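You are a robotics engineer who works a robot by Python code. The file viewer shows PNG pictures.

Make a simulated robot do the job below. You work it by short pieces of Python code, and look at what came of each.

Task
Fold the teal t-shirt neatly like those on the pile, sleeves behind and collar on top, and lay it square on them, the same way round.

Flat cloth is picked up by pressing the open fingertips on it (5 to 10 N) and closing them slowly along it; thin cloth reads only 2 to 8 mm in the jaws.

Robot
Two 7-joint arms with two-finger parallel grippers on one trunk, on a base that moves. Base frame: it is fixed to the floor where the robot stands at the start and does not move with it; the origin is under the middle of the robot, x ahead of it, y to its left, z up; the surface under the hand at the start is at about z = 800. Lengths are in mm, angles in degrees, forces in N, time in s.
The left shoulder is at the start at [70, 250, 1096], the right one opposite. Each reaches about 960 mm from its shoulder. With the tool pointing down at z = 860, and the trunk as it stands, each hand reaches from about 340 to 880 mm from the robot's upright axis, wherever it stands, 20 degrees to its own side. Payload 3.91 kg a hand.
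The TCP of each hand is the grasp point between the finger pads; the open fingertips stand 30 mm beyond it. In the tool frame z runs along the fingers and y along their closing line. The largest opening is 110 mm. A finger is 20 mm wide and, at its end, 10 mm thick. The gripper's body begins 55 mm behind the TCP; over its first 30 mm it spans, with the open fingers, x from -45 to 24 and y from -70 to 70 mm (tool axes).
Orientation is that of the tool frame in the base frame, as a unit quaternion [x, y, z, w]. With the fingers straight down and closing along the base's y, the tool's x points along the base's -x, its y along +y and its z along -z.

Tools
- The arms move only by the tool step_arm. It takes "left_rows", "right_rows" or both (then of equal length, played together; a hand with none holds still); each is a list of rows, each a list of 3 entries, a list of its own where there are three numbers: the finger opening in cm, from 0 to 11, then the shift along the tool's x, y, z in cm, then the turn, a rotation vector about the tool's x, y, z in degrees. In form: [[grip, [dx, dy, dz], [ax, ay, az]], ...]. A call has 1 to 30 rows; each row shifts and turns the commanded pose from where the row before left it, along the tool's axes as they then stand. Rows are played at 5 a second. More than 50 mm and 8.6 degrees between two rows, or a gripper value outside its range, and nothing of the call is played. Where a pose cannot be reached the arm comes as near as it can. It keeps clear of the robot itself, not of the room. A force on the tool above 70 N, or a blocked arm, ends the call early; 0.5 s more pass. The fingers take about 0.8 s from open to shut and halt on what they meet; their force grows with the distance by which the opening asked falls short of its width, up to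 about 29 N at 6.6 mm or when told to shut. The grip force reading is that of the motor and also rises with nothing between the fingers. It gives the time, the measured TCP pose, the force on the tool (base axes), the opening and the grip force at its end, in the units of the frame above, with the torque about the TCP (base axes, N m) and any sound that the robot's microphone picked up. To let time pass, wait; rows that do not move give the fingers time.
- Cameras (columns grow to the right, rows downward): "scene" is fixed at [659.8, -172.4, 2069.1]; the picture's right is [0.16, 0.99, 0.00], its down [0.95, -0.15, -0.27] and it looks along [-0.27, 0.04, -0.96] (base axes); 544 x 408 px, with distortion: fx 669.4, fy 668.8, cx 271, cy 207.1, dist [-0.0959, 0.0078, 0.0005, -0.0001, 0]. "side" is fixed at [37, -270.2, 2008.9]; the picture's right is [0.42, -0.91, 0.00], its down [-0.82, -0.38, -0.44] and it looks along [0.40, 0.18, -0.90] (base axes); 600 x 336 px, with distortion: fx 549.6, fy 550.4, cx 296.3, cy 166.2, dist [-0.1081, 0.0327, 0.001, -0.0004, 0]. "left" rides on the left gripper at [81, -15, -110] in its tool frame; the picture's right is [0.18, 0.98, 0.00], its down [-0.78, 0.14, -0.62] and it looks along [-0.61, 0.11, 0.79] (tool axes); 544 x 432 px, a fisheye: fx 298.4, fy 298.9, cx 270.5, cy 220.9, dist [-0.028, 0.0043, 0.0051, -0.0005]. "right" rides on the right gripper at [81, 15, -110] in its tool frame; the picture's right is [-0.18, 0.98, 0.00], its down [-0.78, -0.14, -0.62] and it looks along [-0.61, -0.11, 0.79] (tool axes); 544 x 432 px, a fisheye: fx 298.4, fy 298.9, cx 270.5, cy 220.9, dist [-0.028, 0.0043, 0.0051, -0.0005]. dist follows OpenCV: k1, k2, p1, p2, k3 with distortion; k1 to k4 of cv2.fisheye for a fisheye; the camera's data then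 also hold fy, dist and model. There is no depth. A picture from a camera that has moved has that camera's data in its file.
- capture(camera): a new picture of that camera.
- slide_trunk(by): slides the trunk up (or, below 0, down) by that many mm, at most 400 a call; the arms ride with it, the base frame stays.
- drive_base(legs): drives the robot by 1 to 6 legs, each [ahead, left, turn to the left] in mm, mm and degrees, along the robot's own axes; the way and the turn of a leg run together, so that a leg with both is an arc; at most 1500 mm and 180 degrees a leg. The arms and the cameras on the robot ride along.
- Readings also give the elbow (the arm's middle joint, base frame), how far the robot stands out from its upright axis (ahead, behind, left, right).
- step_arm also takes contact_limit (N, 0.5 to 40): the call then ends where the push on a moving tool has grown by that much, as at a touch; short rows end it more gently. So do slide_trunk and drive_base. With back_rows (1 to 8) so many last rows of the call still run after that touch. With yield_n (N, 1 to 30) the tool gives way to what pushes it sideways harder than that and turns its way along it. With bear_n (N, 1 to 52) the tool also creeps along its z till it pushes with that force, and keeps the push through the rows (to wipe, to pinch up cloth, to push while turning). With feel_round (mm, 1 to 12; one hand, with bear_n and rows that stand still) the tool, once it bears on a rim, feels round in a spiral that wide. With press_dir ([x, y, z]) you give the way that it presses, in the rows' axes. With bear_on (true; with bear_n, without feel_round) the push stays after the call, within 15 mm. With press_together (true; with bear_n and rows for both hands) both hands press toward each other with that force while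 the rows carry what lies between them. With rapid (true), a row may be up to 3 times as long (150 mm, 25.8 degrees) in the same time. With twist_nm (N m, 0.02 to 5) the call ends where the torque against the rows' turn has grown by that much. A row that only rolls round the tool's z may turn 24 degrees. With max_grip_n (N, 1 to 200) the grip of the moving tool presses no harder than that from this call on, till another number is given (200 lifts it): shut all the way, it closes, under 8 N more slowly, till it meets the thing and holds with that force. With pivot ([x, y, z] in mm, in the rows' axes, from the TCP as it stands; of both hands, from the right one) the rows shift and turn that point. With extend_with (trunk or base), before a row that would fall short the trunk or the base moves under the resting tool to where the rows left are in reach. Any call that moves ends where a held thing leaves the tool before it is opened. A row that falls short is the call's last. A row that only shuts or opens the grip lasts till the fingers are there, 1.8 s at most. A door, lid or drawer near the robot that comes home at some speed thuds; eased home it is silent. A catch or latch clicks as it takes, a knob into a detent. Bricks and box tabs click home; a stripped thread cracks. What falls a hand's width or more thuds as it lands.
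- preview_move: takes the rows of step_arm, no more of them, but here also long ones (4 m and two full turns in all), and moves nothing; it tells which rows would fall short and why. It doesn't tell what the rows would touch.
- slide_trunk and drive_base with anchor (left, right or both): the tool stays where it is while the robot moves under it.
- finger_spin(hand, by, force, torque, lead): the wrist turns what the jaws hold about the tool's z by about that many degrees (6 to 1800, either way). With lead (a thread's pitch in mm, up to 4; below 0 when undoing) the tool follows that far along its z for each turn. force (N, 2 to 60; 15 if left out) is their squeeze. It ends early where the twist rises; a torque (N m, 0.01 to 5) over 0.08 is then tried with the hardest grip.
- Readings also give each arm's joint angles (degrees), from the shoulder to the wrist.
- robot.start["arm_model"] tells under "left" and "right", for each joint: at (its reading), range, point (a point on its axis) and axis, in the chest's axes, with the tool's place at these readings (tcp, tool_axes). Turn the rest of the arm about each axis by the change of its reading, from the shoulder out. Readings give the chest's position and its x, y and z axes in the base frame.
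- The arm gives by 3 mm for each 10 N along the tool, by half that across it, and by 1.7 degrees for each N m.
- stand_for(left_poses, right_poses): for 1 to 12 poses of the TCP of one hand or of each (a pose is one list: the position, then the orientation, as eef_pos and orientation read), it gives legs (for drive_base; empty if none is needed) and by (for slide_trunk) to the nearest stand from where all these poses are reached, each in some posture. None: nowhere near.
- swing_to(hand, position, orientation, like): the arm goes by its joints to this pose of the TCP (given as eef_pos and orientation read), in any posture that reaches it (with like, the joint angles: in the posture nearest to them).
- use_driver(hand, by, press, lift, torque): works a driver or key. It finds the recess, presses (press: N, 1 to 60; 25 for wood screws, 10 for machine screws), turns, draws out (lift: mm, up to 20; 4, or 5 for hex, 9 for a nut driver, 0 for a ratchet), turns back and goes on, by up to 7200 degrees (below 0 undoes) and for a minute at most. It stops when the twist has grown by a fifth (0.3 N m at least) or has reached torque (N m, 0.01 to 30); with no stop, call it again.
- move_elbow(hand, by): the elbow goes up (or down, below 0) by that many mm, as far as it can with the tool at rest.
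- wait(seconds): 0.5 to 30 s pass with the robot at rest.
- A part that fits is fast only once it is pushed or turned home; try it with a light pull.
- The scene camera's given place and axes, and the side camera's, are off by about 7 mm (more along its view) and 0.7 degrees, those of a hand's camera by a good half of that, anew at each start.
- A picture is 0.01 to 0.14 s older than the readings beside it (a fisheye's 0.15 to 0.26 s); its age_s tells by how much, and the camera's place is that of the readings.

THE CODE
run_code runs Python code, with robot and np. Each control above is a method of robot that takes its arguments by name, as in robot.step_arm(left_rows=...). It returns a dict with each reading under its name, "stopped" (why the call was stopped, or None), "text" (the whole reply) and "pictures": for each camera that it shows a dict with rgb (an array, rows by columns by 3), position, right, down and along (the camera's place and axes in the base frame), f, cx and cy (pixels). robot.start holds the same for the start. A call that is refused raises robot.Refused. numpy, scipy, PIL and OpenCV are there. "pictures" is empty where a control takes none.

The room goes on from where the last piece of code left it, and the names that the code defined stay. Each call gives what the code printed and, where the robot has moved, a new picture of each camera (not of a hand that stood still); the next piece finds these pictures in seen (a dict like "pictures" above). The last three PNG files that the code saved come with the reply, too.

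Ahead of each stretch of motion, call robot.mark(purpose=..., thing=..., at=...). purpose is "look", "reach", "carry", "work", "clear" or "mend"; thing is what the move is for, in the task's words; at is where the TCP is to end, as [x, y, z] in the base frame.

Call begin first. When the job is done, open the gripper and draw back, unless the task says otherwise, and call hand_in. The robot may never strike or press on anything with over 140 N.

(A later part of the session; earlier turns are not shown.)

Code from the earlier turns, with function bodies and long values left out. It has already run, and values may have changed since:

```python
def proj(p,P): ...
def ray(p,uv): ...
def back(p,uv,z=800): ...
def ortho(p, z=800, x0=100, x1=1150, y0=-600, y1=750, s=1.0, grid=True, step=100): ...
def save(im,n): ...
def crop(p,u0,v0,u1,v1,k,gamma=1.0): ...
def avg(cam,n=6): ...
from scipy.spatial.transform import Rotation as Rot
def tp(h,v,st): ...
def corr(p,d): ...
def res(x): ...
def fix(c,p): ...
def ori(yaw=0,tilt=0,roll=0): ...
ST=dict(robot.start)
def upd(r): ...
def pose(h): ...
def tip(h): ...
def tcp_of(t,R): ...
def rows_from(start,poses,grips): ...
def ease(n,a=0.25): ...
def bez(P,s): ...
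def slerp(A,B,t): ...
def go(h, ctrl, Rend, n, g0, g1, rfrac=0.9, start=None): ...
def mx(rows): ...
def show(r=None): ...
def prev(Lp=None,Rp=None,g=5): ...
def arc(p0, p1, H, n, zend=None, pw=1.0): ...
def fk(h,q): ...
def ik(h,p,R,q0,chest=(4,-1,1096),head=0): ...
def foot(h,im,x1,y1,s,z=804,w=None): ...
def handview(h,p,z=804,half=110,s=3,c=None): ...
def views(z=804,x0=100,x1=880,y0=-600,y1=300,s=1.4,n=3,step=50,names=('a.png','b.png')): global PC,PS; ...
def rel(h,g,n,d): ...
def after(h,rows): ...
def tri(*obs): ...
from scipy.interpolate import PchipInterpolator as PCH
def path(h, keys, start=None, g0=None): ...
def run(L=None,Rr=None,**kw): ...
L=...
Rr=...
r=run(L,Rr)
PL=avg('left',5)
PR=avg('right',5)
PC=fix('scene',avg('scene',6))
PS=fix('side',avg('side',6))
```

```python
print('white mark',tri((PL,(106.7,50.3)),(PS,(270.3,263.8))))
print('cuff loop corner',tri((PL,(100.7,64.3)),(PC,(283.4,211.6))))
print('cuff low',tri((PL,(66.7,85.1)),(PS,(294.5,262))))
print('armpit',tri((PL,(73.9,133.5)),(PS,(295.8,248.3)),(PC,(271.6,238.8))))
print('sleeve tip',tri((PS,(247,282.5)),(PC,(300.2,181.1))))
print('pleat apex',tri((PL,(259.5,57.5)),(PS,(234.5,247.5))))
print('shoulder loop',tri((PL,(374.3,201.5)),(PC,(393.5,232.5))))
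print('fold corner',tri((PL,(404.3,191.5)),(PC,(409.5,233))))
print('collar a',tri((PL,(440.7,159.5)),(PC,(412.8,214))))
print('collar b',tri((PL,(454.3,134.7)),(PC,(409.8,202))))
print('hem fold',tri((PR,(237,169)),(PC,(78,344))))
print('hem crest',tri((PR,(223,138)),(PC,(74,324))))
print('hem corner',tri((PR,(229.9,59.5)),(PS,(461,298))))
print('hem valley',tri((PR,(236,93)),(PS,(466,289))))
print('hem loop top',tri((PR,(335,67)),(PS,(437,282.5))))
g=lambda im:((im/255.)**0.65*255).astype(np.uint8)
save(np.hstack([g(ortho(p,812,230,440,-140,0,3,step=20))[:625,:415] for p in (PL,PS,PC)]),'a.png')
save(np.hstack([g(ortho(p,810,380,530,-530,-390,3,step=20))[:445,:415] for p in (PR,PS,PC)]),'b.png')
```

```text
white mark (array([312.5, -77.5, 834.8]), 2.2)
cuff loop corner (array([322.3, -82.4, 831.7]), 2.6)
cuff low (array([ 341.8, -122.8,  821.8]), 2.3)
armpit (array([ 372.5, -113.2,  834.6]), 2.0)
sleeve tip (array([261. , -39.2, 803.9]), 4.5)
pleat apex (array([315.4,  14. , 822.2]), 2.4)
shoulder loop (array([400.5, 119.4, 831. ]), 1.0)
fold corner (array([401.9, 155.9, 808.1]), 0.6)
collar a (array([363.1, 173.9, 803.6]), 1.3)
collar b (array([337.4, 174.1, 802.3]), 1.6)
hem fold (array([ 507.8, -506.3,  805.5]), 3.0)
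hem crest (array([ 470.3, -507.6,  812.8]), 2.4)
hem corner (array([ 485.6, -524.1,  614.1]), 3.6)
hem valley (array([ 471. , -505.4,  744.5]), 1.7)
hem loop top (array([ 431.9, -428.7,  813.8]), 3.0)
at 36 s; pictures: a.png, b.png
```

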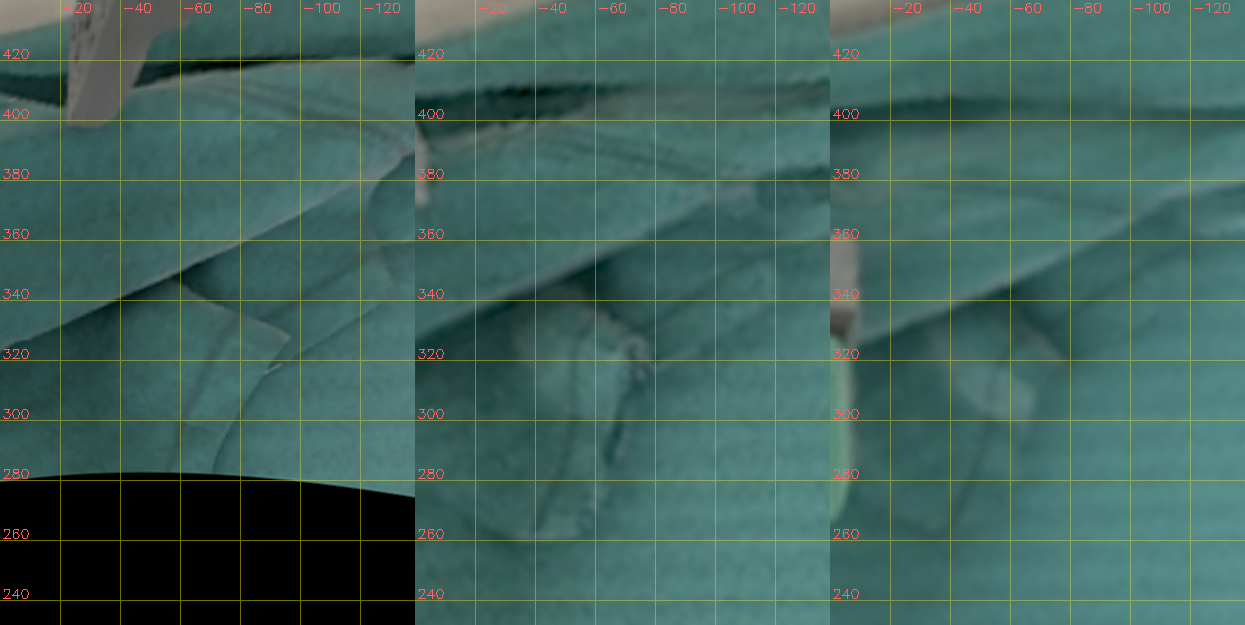

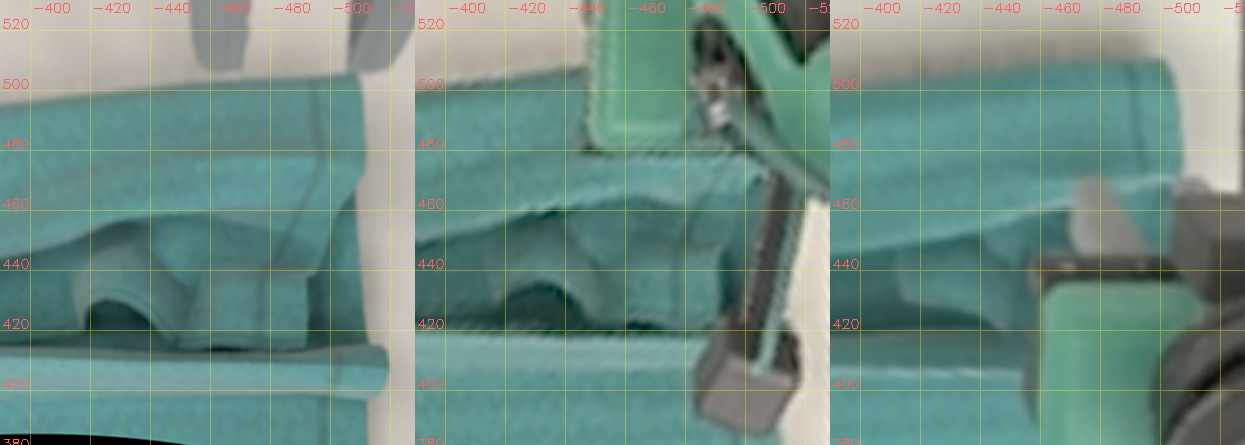

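```python
q=np.array(ST['left_joint angles'])
for t,R in [((323,-66,850),ori(70,0)),((323,-66,813),ori(70,0)),((450,-50,1050),ori(40,0)),((720,-50,980),ori(20,0)),((770,-50,880),ori(20,0)),((430,-50,820),ori(30,0))]:
    q,e,pts=ik('left',tcp_of(t,R),R,q);print(q,round(e,1),pts[3],pts[5])
robot.mark(purpose='mend',thing='far cuff and far hem corner of the teal t-shirt, to draw the pleats out',at=[323,-66,878])
L=path('left',[(6,(338,-30,880),ori(38,4),5.4),(12,(323,-66,848),ori(70,0),4.4)])
Rr=path('right',[(6,(448,-448,868),ori(0,7),3.2),(12,(438,-428,842),ori(0,0),4)])
r=run(L,Rr)
if r:
    PL=avg('left',4);PR=avg('right',4);PC=fix('scene',avg('scene',4));PS=fix('side',avg('side',4))
    save(g(np.hstack([handview('left',PL,825,80,4),handview('right',PR,815,80,4)])),'a.png')
```

```text
[ 137.2  -12.8 -126.6  122.5  125.5  -33.3  169. ] 0.0 [ 340.4  146.6 1372.9] [ 323.1  -66.1 1069.9]
[ 136.9  -19.  -131.5  121.8  126.1  -25.9  169. ] 0.0 [ 334.1  106.3 1360.8] [ 323.   -66.1 1032.9]
[ 138.2    7.3 -116.   102.3  136.8  -69.   114.2] 0.0 [ 341.6  283.8 1388.8] [ 450.   -50.1 1269.9]
[ 111.4   -5.8 -121.6   46.4  128.8  -83.    63.6] 0.0 [ 442.2  193.  1232.7] [ 720.   -50.1 1199.9]
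[  97.1  -13.9 -124.5   23.8  126.2  -82.9   53.2] 0.0 [ 452.7  138.2 1134. ] [ 770.   -50.1 1099.9]
[ 126.7   -7.1 -134.4  110.5  123.4  -38.6  115.5] 0.0 [ 394.6  187.2 1322.3] [ 430.1  -50.1 1039.9]
L [15.   8.5]
R [7.6 1.5]
stopped: None t 39.3
left tip [324.1 -66.3 847.7] z [  -0.3    0.  -100. ] F [-0.1, 0.0, 0.2] w 42.8 gf 0.1 
   q [135.1, -11.0, -125.3, 123.0, 121.0, -35.6, 172.9] elb [353.1, 158.0, 1364.0]
right tip [ 437.6 -428.2  842. ] z [   0.2   -0.2 -100. ] F [0.1, -0.2, 0.0] w 38.4 gf 0.1 
   q [-25.6, 130.6, -2.8, 122.6, -70.2, 44.9, -147.0] elb [200.0, -554.1, 1321.0]
base [-1.5, 1.1, -0.1] chest [3.2, -1.8, 1095.8]
at 39 s; pictures: scene, right, left, side, a.png
```

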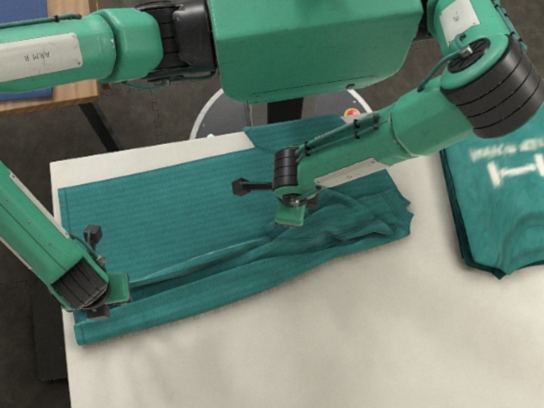

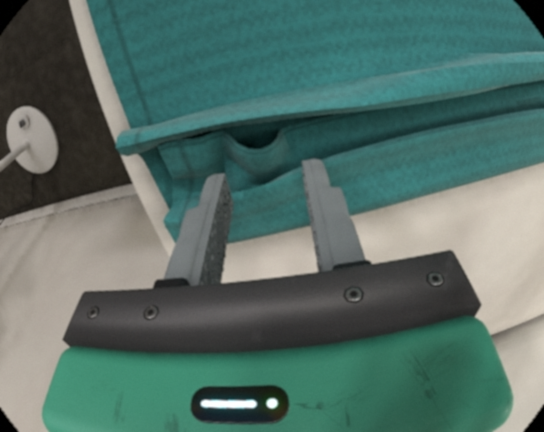

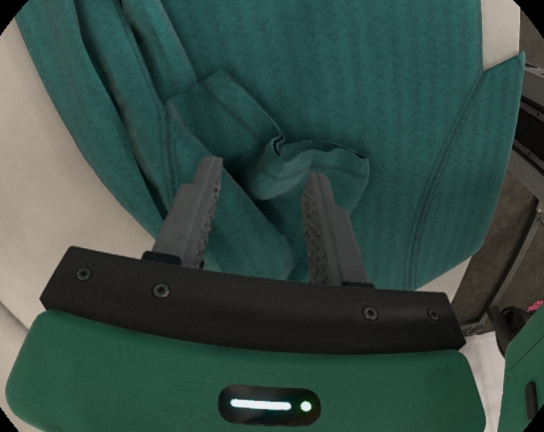

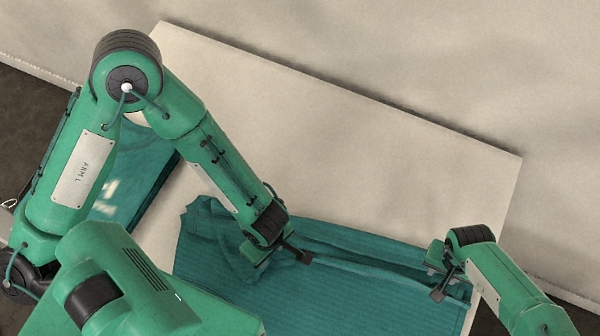

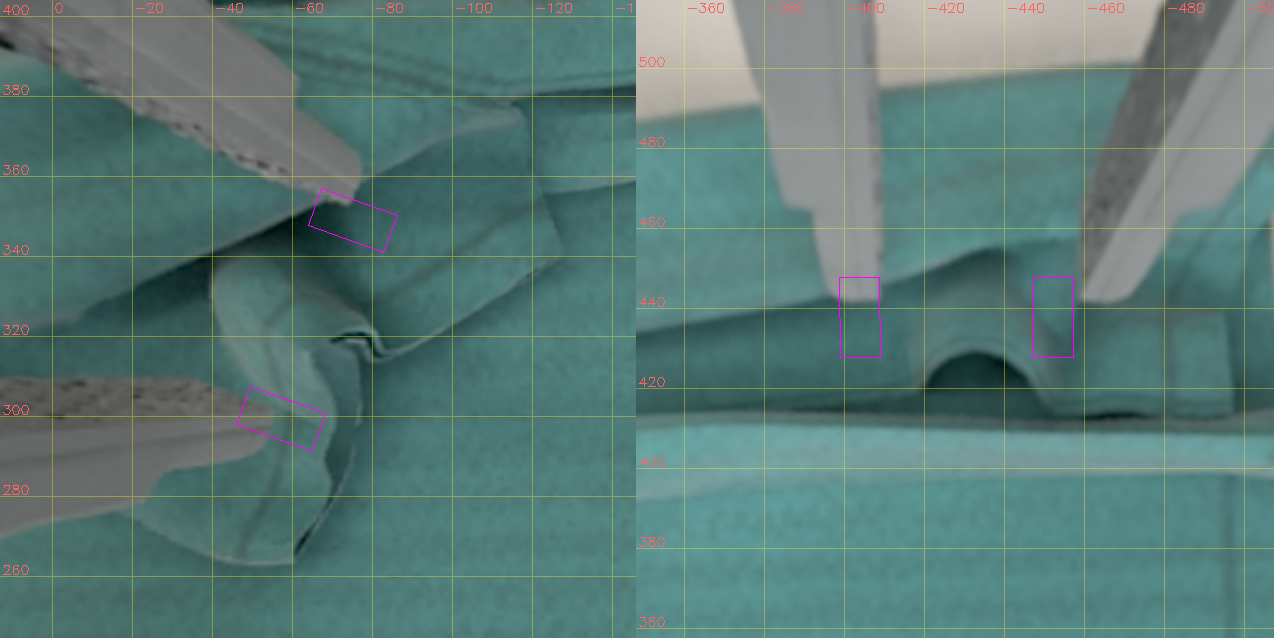

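```python
L=path('left',[(3,(316,-65,834),ori(65,0),4.8),(7,(314,-64,813),ori(63,0),4.8),(8,(314,-64,813),ori(63,0),4.8)])
Rr=path('right',[(3,(432,-432,828),ori(0,0),4.2),(7,(431,-433,805),ori(0,0),4.2),(8,(431,-433,805),ori(0,0),4.2)])
L+=[[a,[0,0,0],[0,0,0]] for a in (4,3.2,2.4,1.6,0.8,0,0)]
Rr+=[[a,[0,0,0],[0,0,0]] for a in (3.5,2.8,2.1,1.4,0.7,0,0)]
r=run(L,Rr)
```

```text
L [7.  2.3]
R [7.6 0.1]
stopped: None t 44.8
left tip [313.2 -63.9 813.1] z [   0.2    0.1 -100. ] F [0.3, 0.0, 0.1] w 3.9 gf 29.3 
   q [133.2, -15.3, -128.1, 123.9, 114.5, -30.8, 172.8] elb [357.0, 129.1, 1348.0]
right tip [ 430.7 -432.9  804.9] z [  -0.6   -0.2 -100. ] F [0.6, -0.3, 0.8] w 3.4 gf 28.6 
   q [-31.0, 129.8, -3.1, 122.2, -75.0, 40.9, -143.9] elb [219.1, -558.2, 1304.0]
base [-1.5, 1.1, -0.1] chest [3.4, -2.2, 1095.8]
at 45 s; pictures: scene, right, left, side
```

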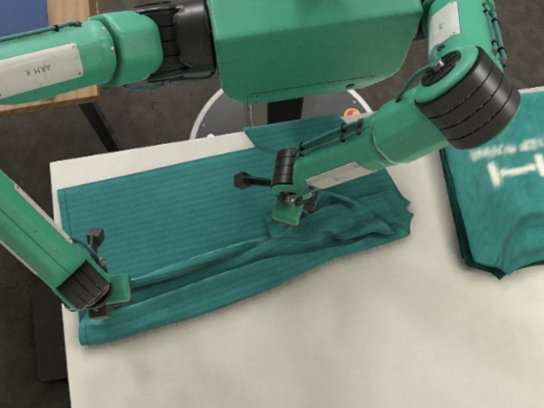

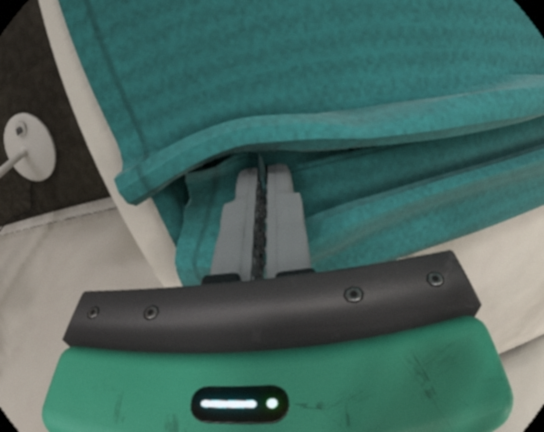

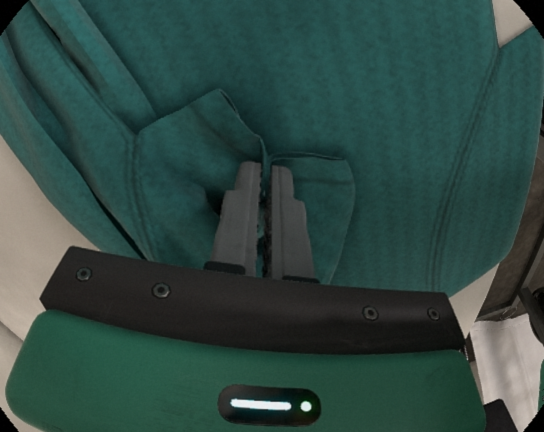

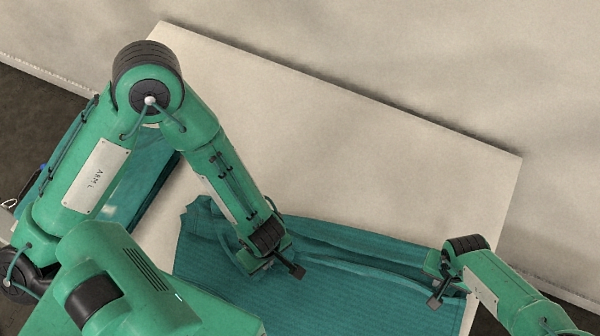

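```python
robot.mark(purpose='mend',thing='draw the pleats out of the teal t-shirt by its far edge',at=[650,-52,1060])
L=path('left',[(5,(335,-62,910),ori(55,0),0),(13,(450,-56,1120),ori(35,0),0),(17,(550,-54,1115),ori(25,0),0),(23,(650,-52,1030),ori(20,0),0)],g0=0)
Rr=path('right',[(5,(445,-430,865),ori(0,0),0),(13,(490,-423,1025),ori(0,0),0),(17,(550,-420,1020),ori(0,0),0),(23,(612,-420,950),ori(0,0),0)],g0=0)
r=run(L,Rr)
if r: views(x0=100,x1=860)
```

```text
L [37.6  2.9]
R [27.3  0.1]
stopped: None t 49.9
left tip [ 650.   -53.1 1029.8] z [   0.4    0.3 -100. ] F [0.1, -0.4, -0.4] w 3.9 gf 28.6 
   q [117.0, 2.7, -110.3, 66.2, 121.8, -85.2, 77.4] elb [430.0, 250.1, 1271.7]
right tip [ 611.7 -419.6  950.4] z [   0.6    0.4 -100. ] F [0.1, 0.0, -0.4] w 3.4 gf 29.7 
   q [-43.2, 132.6, 30.4, 91.5, -59.2, 69.9, -157.6] elb [273.1, -537.8, 1287.0]
base [-1.5, 1.1, -0.1] chest [4.7, -1.9, 1096.1]
at 51 s; pictures: scene, right, left, side, a.png, b.png
```

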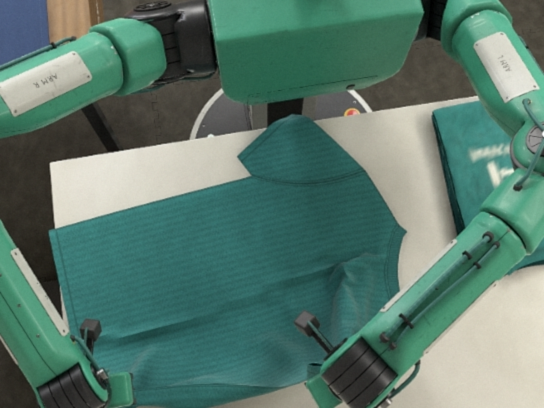

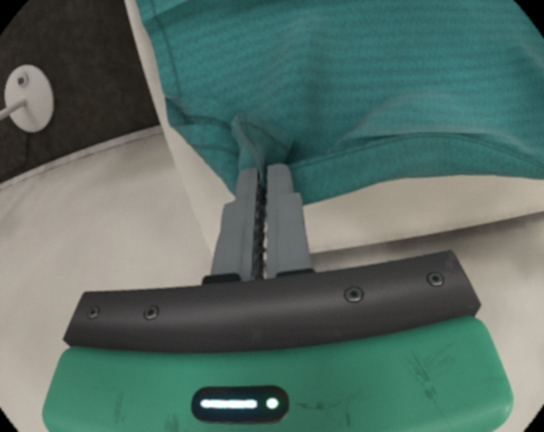

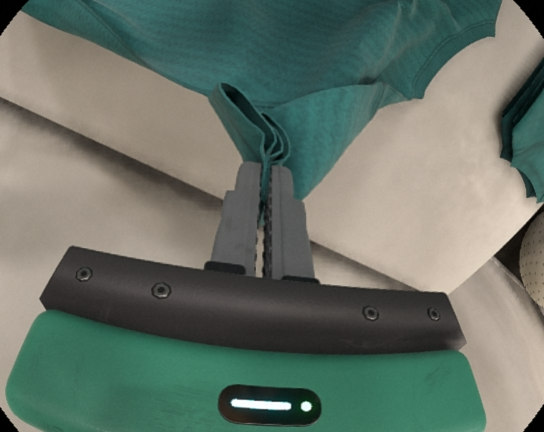

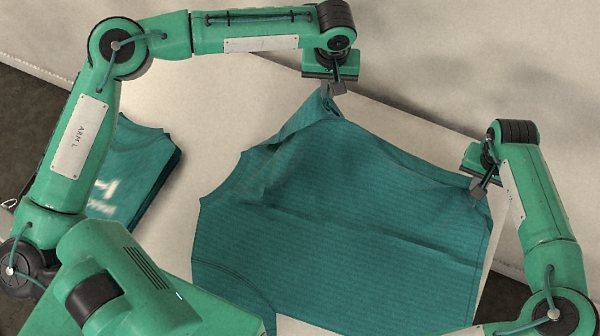

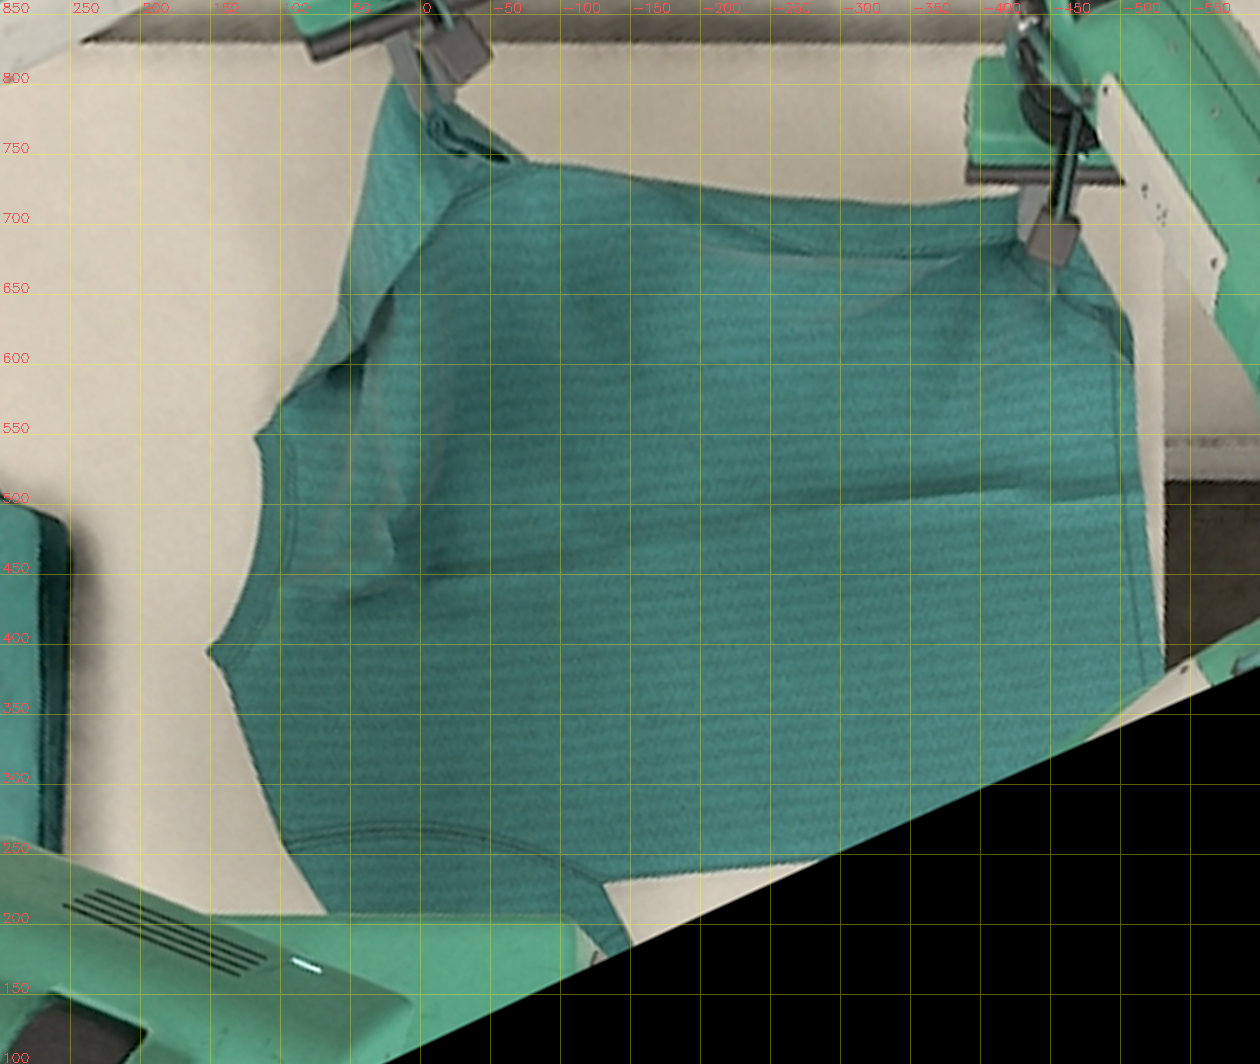

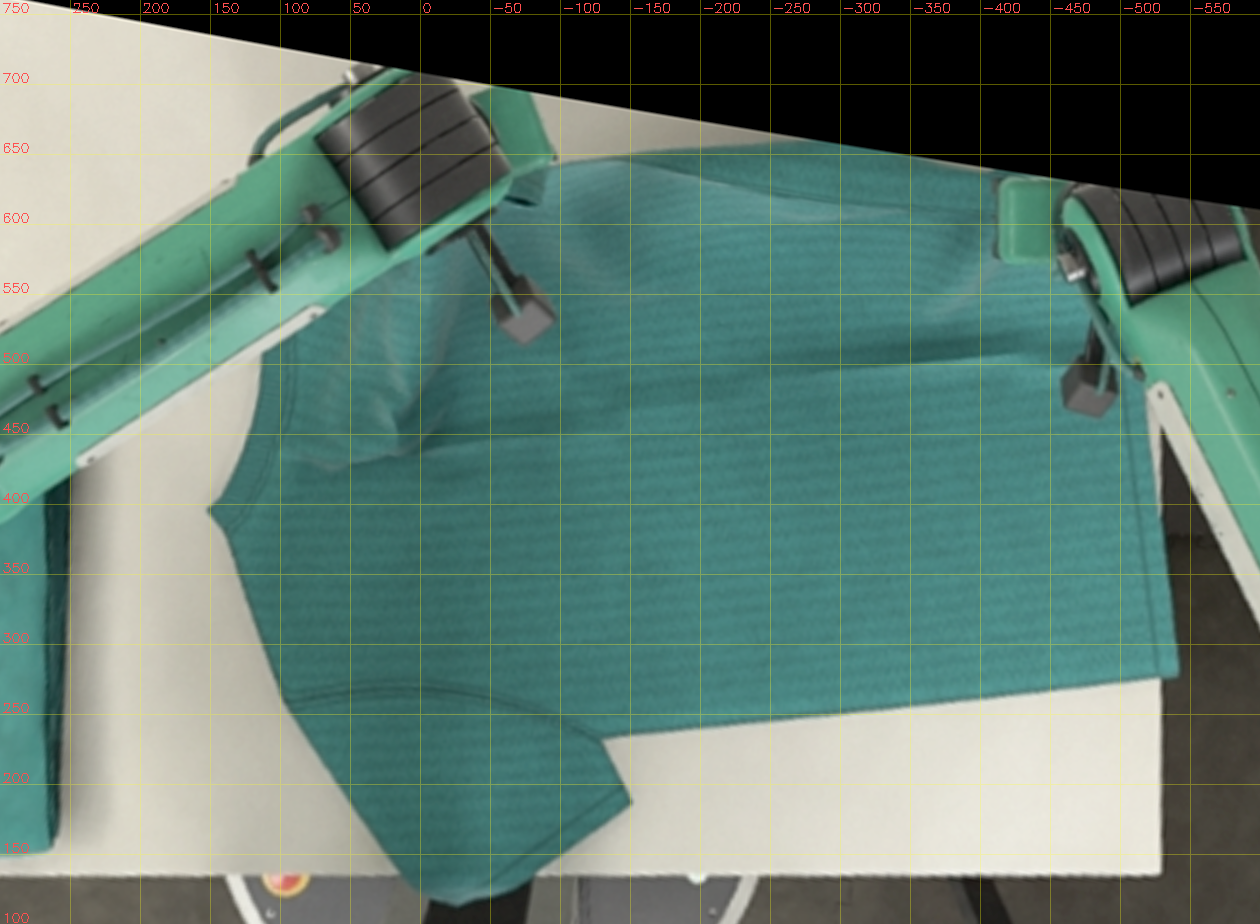

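```python
L=path('left',[(6,(715,-30,970),ori(18,4),0),(12,(762,-16,905),ori(16,10),0)],g0=0)
Rr=path('right',[(6,(665,-410,905),ori(3,0),0),(12,(706,-400,858),ori(5,0),0)],g0=0)
r=run(L,Rr)
if r: views(x0=100,x1=860)
```

```text
L [19.7  1.4]
R [15.5  0.6]
stopped: None t 53.5
left tip [762.5 -16.8 905.1] z [ 16.3   4.5 -98.6] F [-0.2, -0.5, 0.0] w 3.9 gf 29.2 
   q [105.2, -0.7, -118.0, 52.8, 110.7, -73.5, 64.8] elb [457.8, 228.0, 1192.1]
right tip [ 705.7 -400.9  857.6] z [   0.2   -0.2 -100. ] F [-0.1, -0.2, -0.1] w 3.4 gf 29.4 
   q [-63.3, 143.2, 35.9, 71.9, -55.4, 64.5, -168.1] elb [368.8, -480.0, 1229.2]
base [-1.5, 1.1, -0.1] chest [5.4, -1.9, 1095.5]
at 54 s; pictures: scene, right, left, side, a.png, b.png
```

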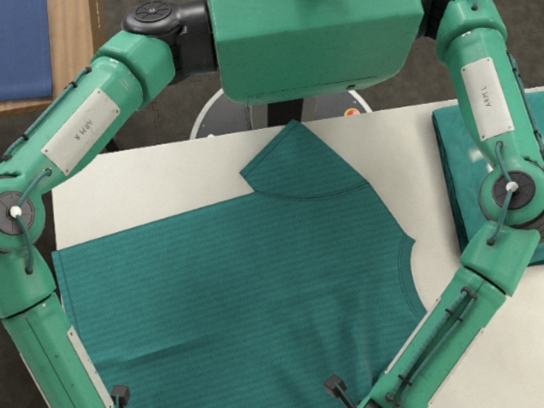

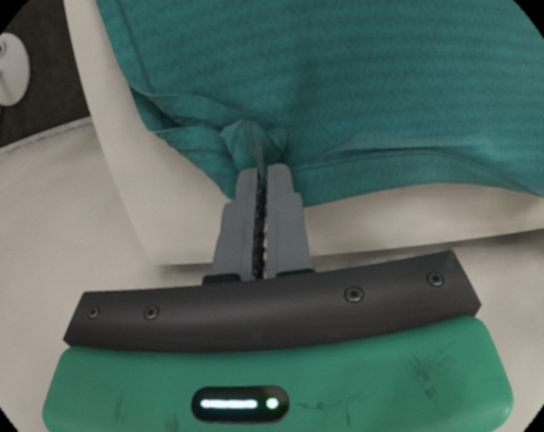

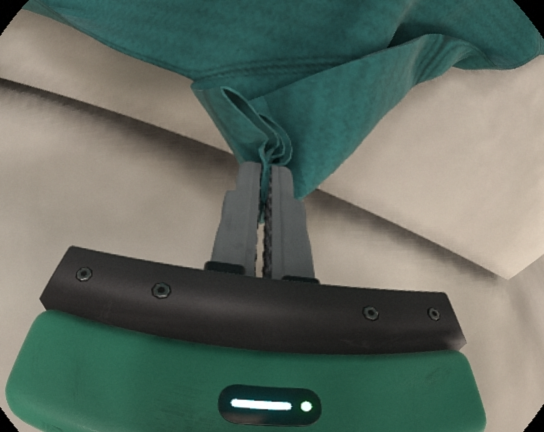

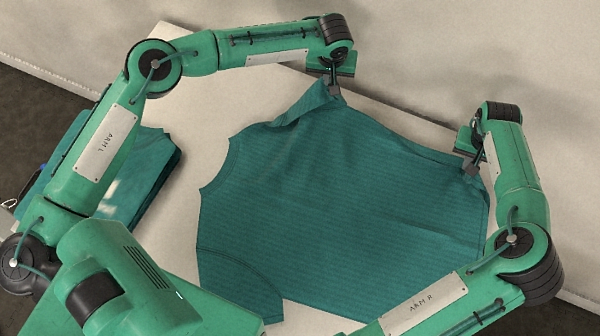

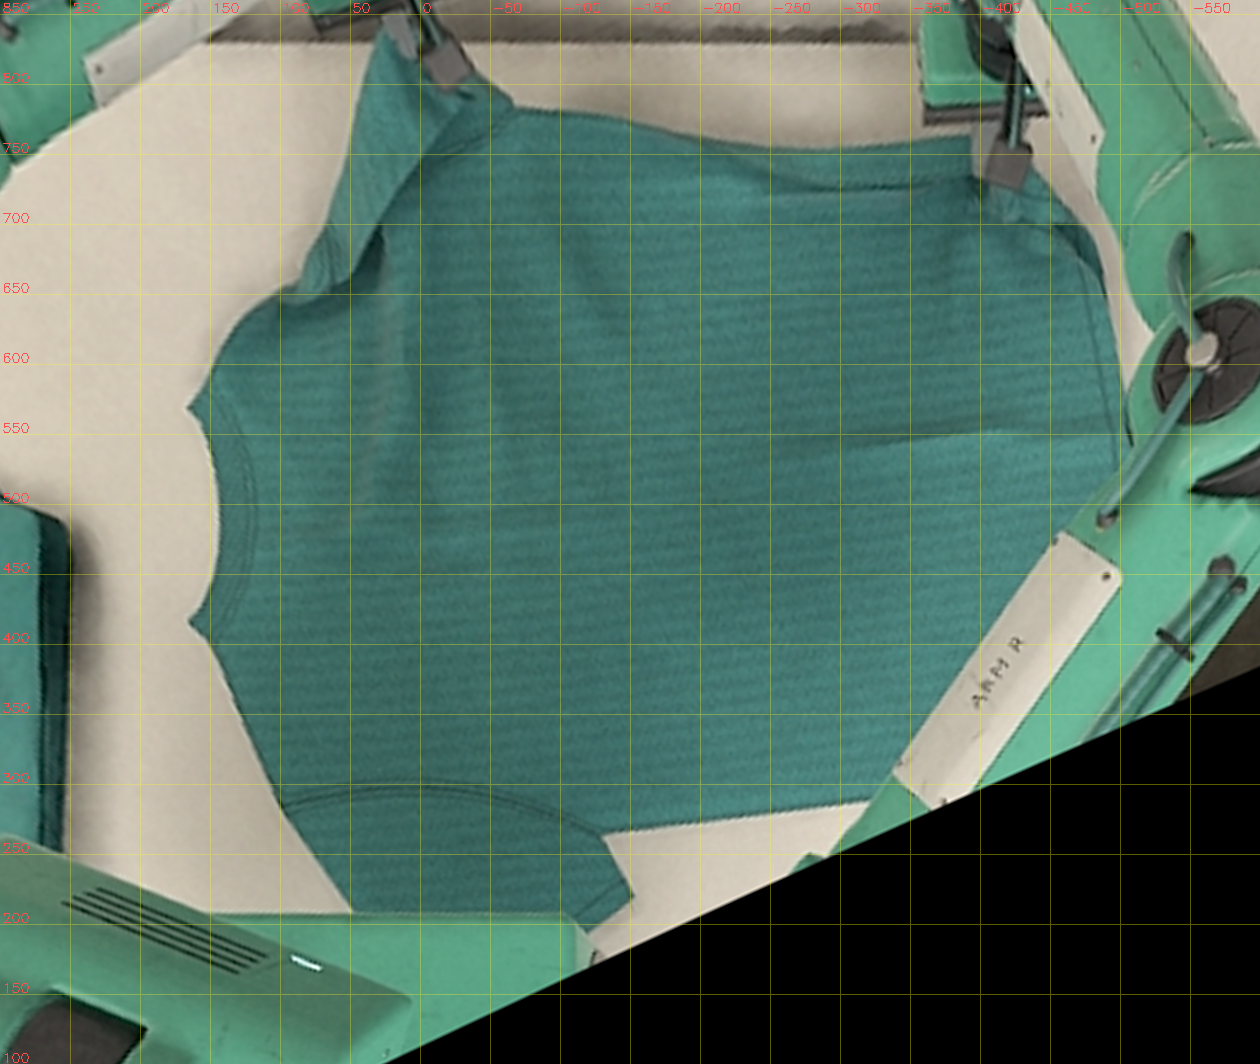

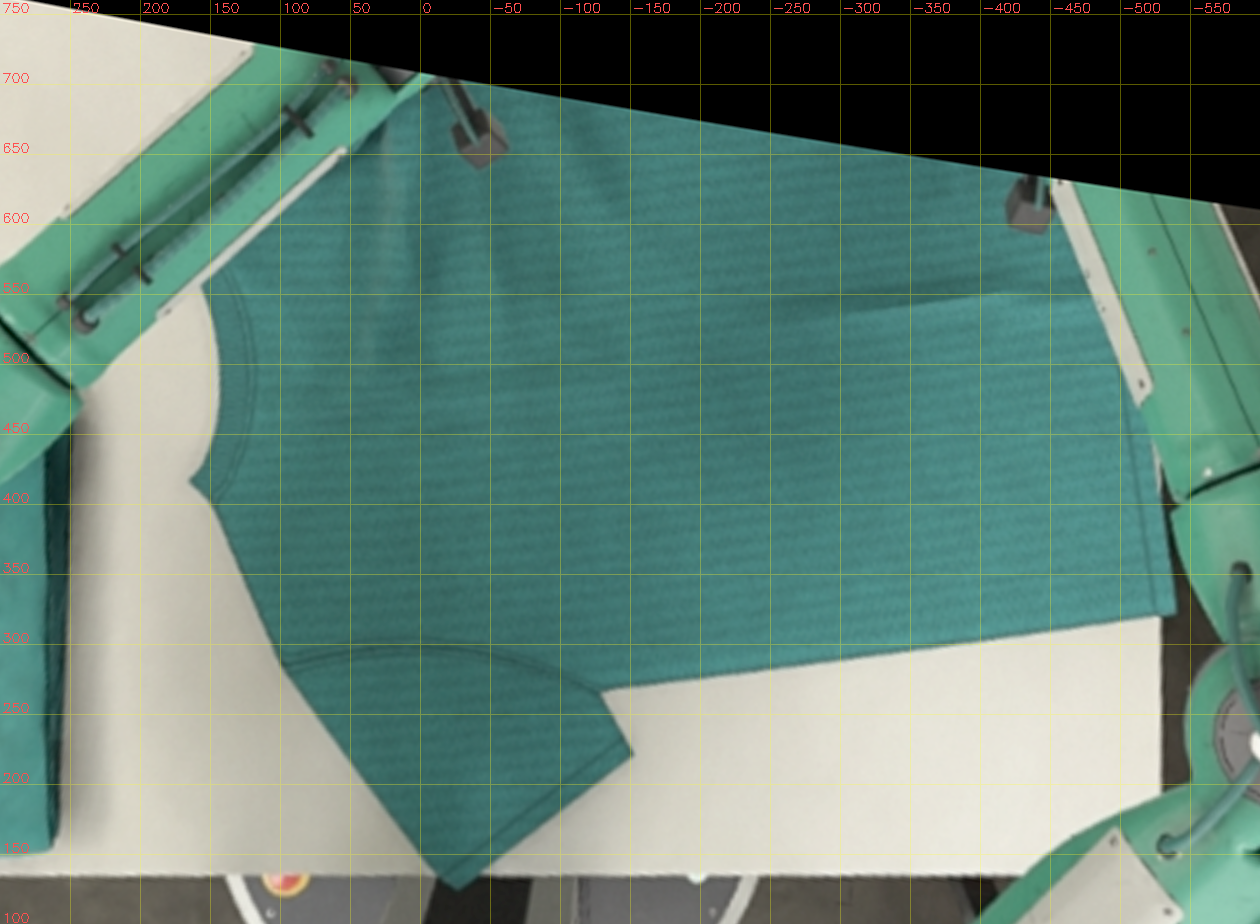

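```python
PL=avg('left',5);PR=avg('right',5)
save(np.vstack([crop(PL,24,0,544,230,2.5,0.6),crop(PR,24,0,544,250,2.5,0.7)]),'a.png')
save(crop(PS,200,60,510,260,4.4,0.7),'b.png')
```

```text
at 54 s; pictures: a.png, b.png
```

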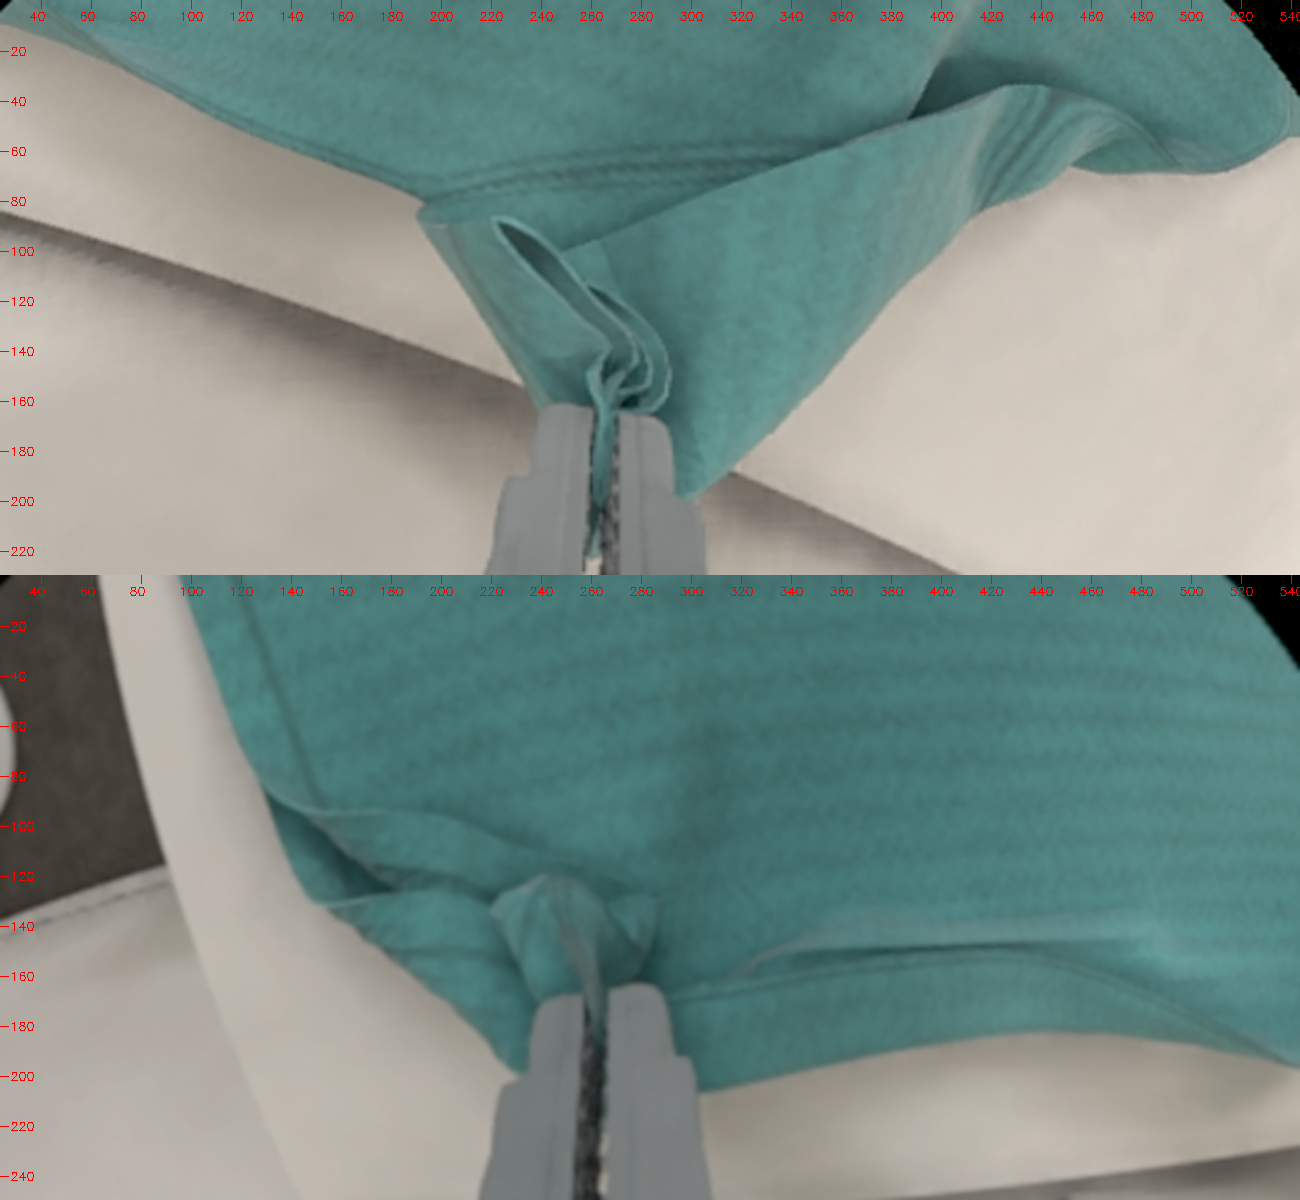

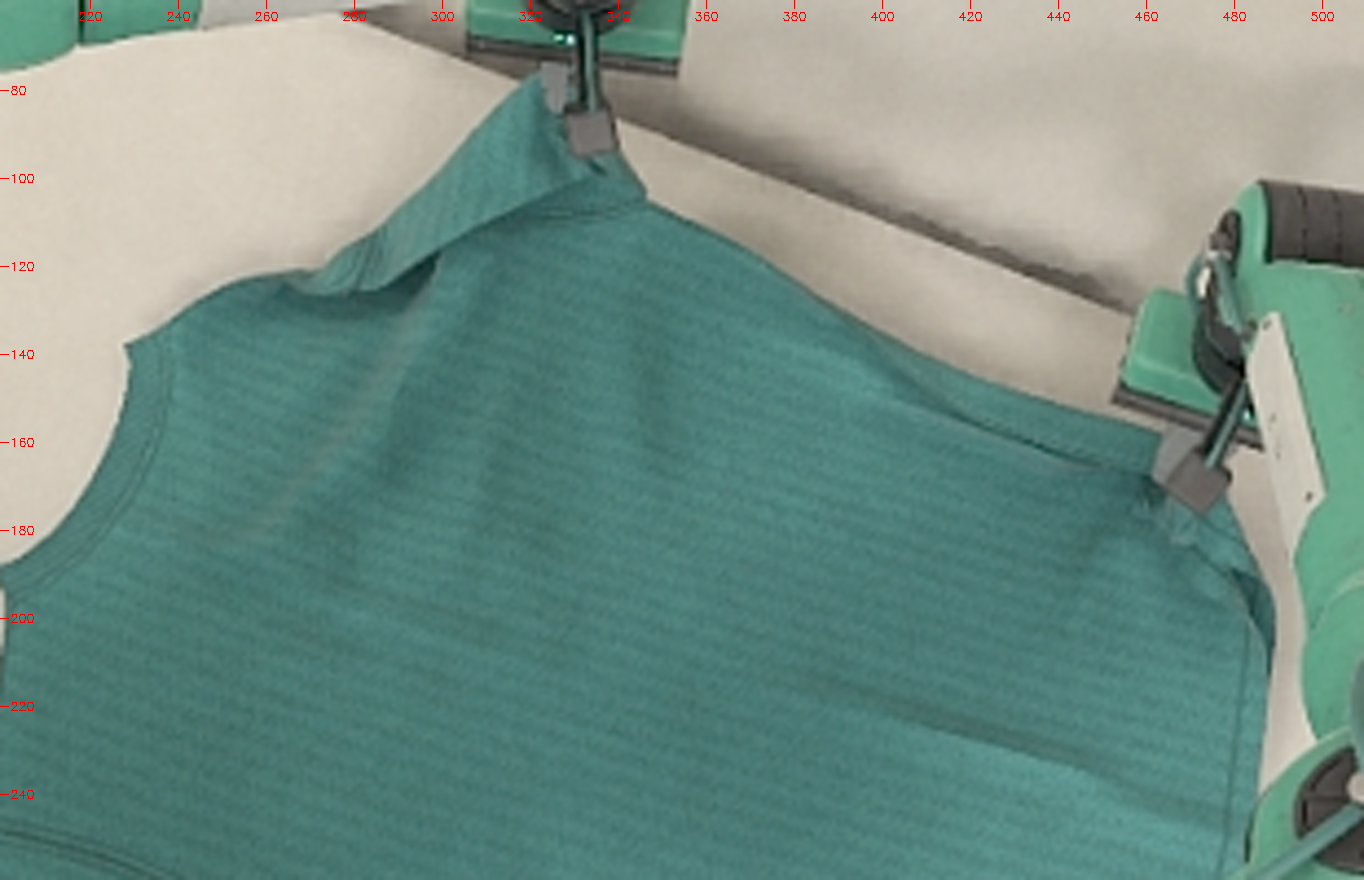

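```python
robot.mark(purpose='work',thing='fold the far side and sleeve of the teal t-shirt over its back',at=[490,-43,880])
L=path('left',[(7,(640,-28,928),ori(22,10),0),(12,(545,-38,900),ori(28,10),0),(16,(496,-43,852),ori(32,10),0)],g0=0)
Rr=path('right',[(7,(672,-406,862),ori(7,5),0),(12,(640,-411,848),ori(7,10),0),(16,(622,-414,828),ori(7,12),0)],g0=0)
r=run(L,Rr)
if r: views(x0=100,x1=860)
```

```text
L [23.7  1.3]
R [9.2 1.1]
stopped: None t 57.7
left tip [496.  -42.  850.4] z [ 14.7   9.5 -98.5] F [0.4, -0.4, 0.5] w 3.9 gf 28.6 
   q [118.4, 1.5, -123.1, 105.4, 103.8, -60.0, 124.6] elb [427.2, 244.0, 1277.4]
right tip [ 621.8 -413.5  828.9] z [ 19.6   2.6 -98. ] F [0.4, -0.6, 0.4] w 3.4 gf 29.0 
   q [-51.8, 130.5, 25.9, 98.4, -72.9, 45.5, -155.2] elb [291.1, -548.0, 1247.0]
base [-1.5, 1.1, -0.1] chest [4.4, -2.0, 1096.0]
at 58 s; pictures: scene, right, left, side, a.png, b.png
```

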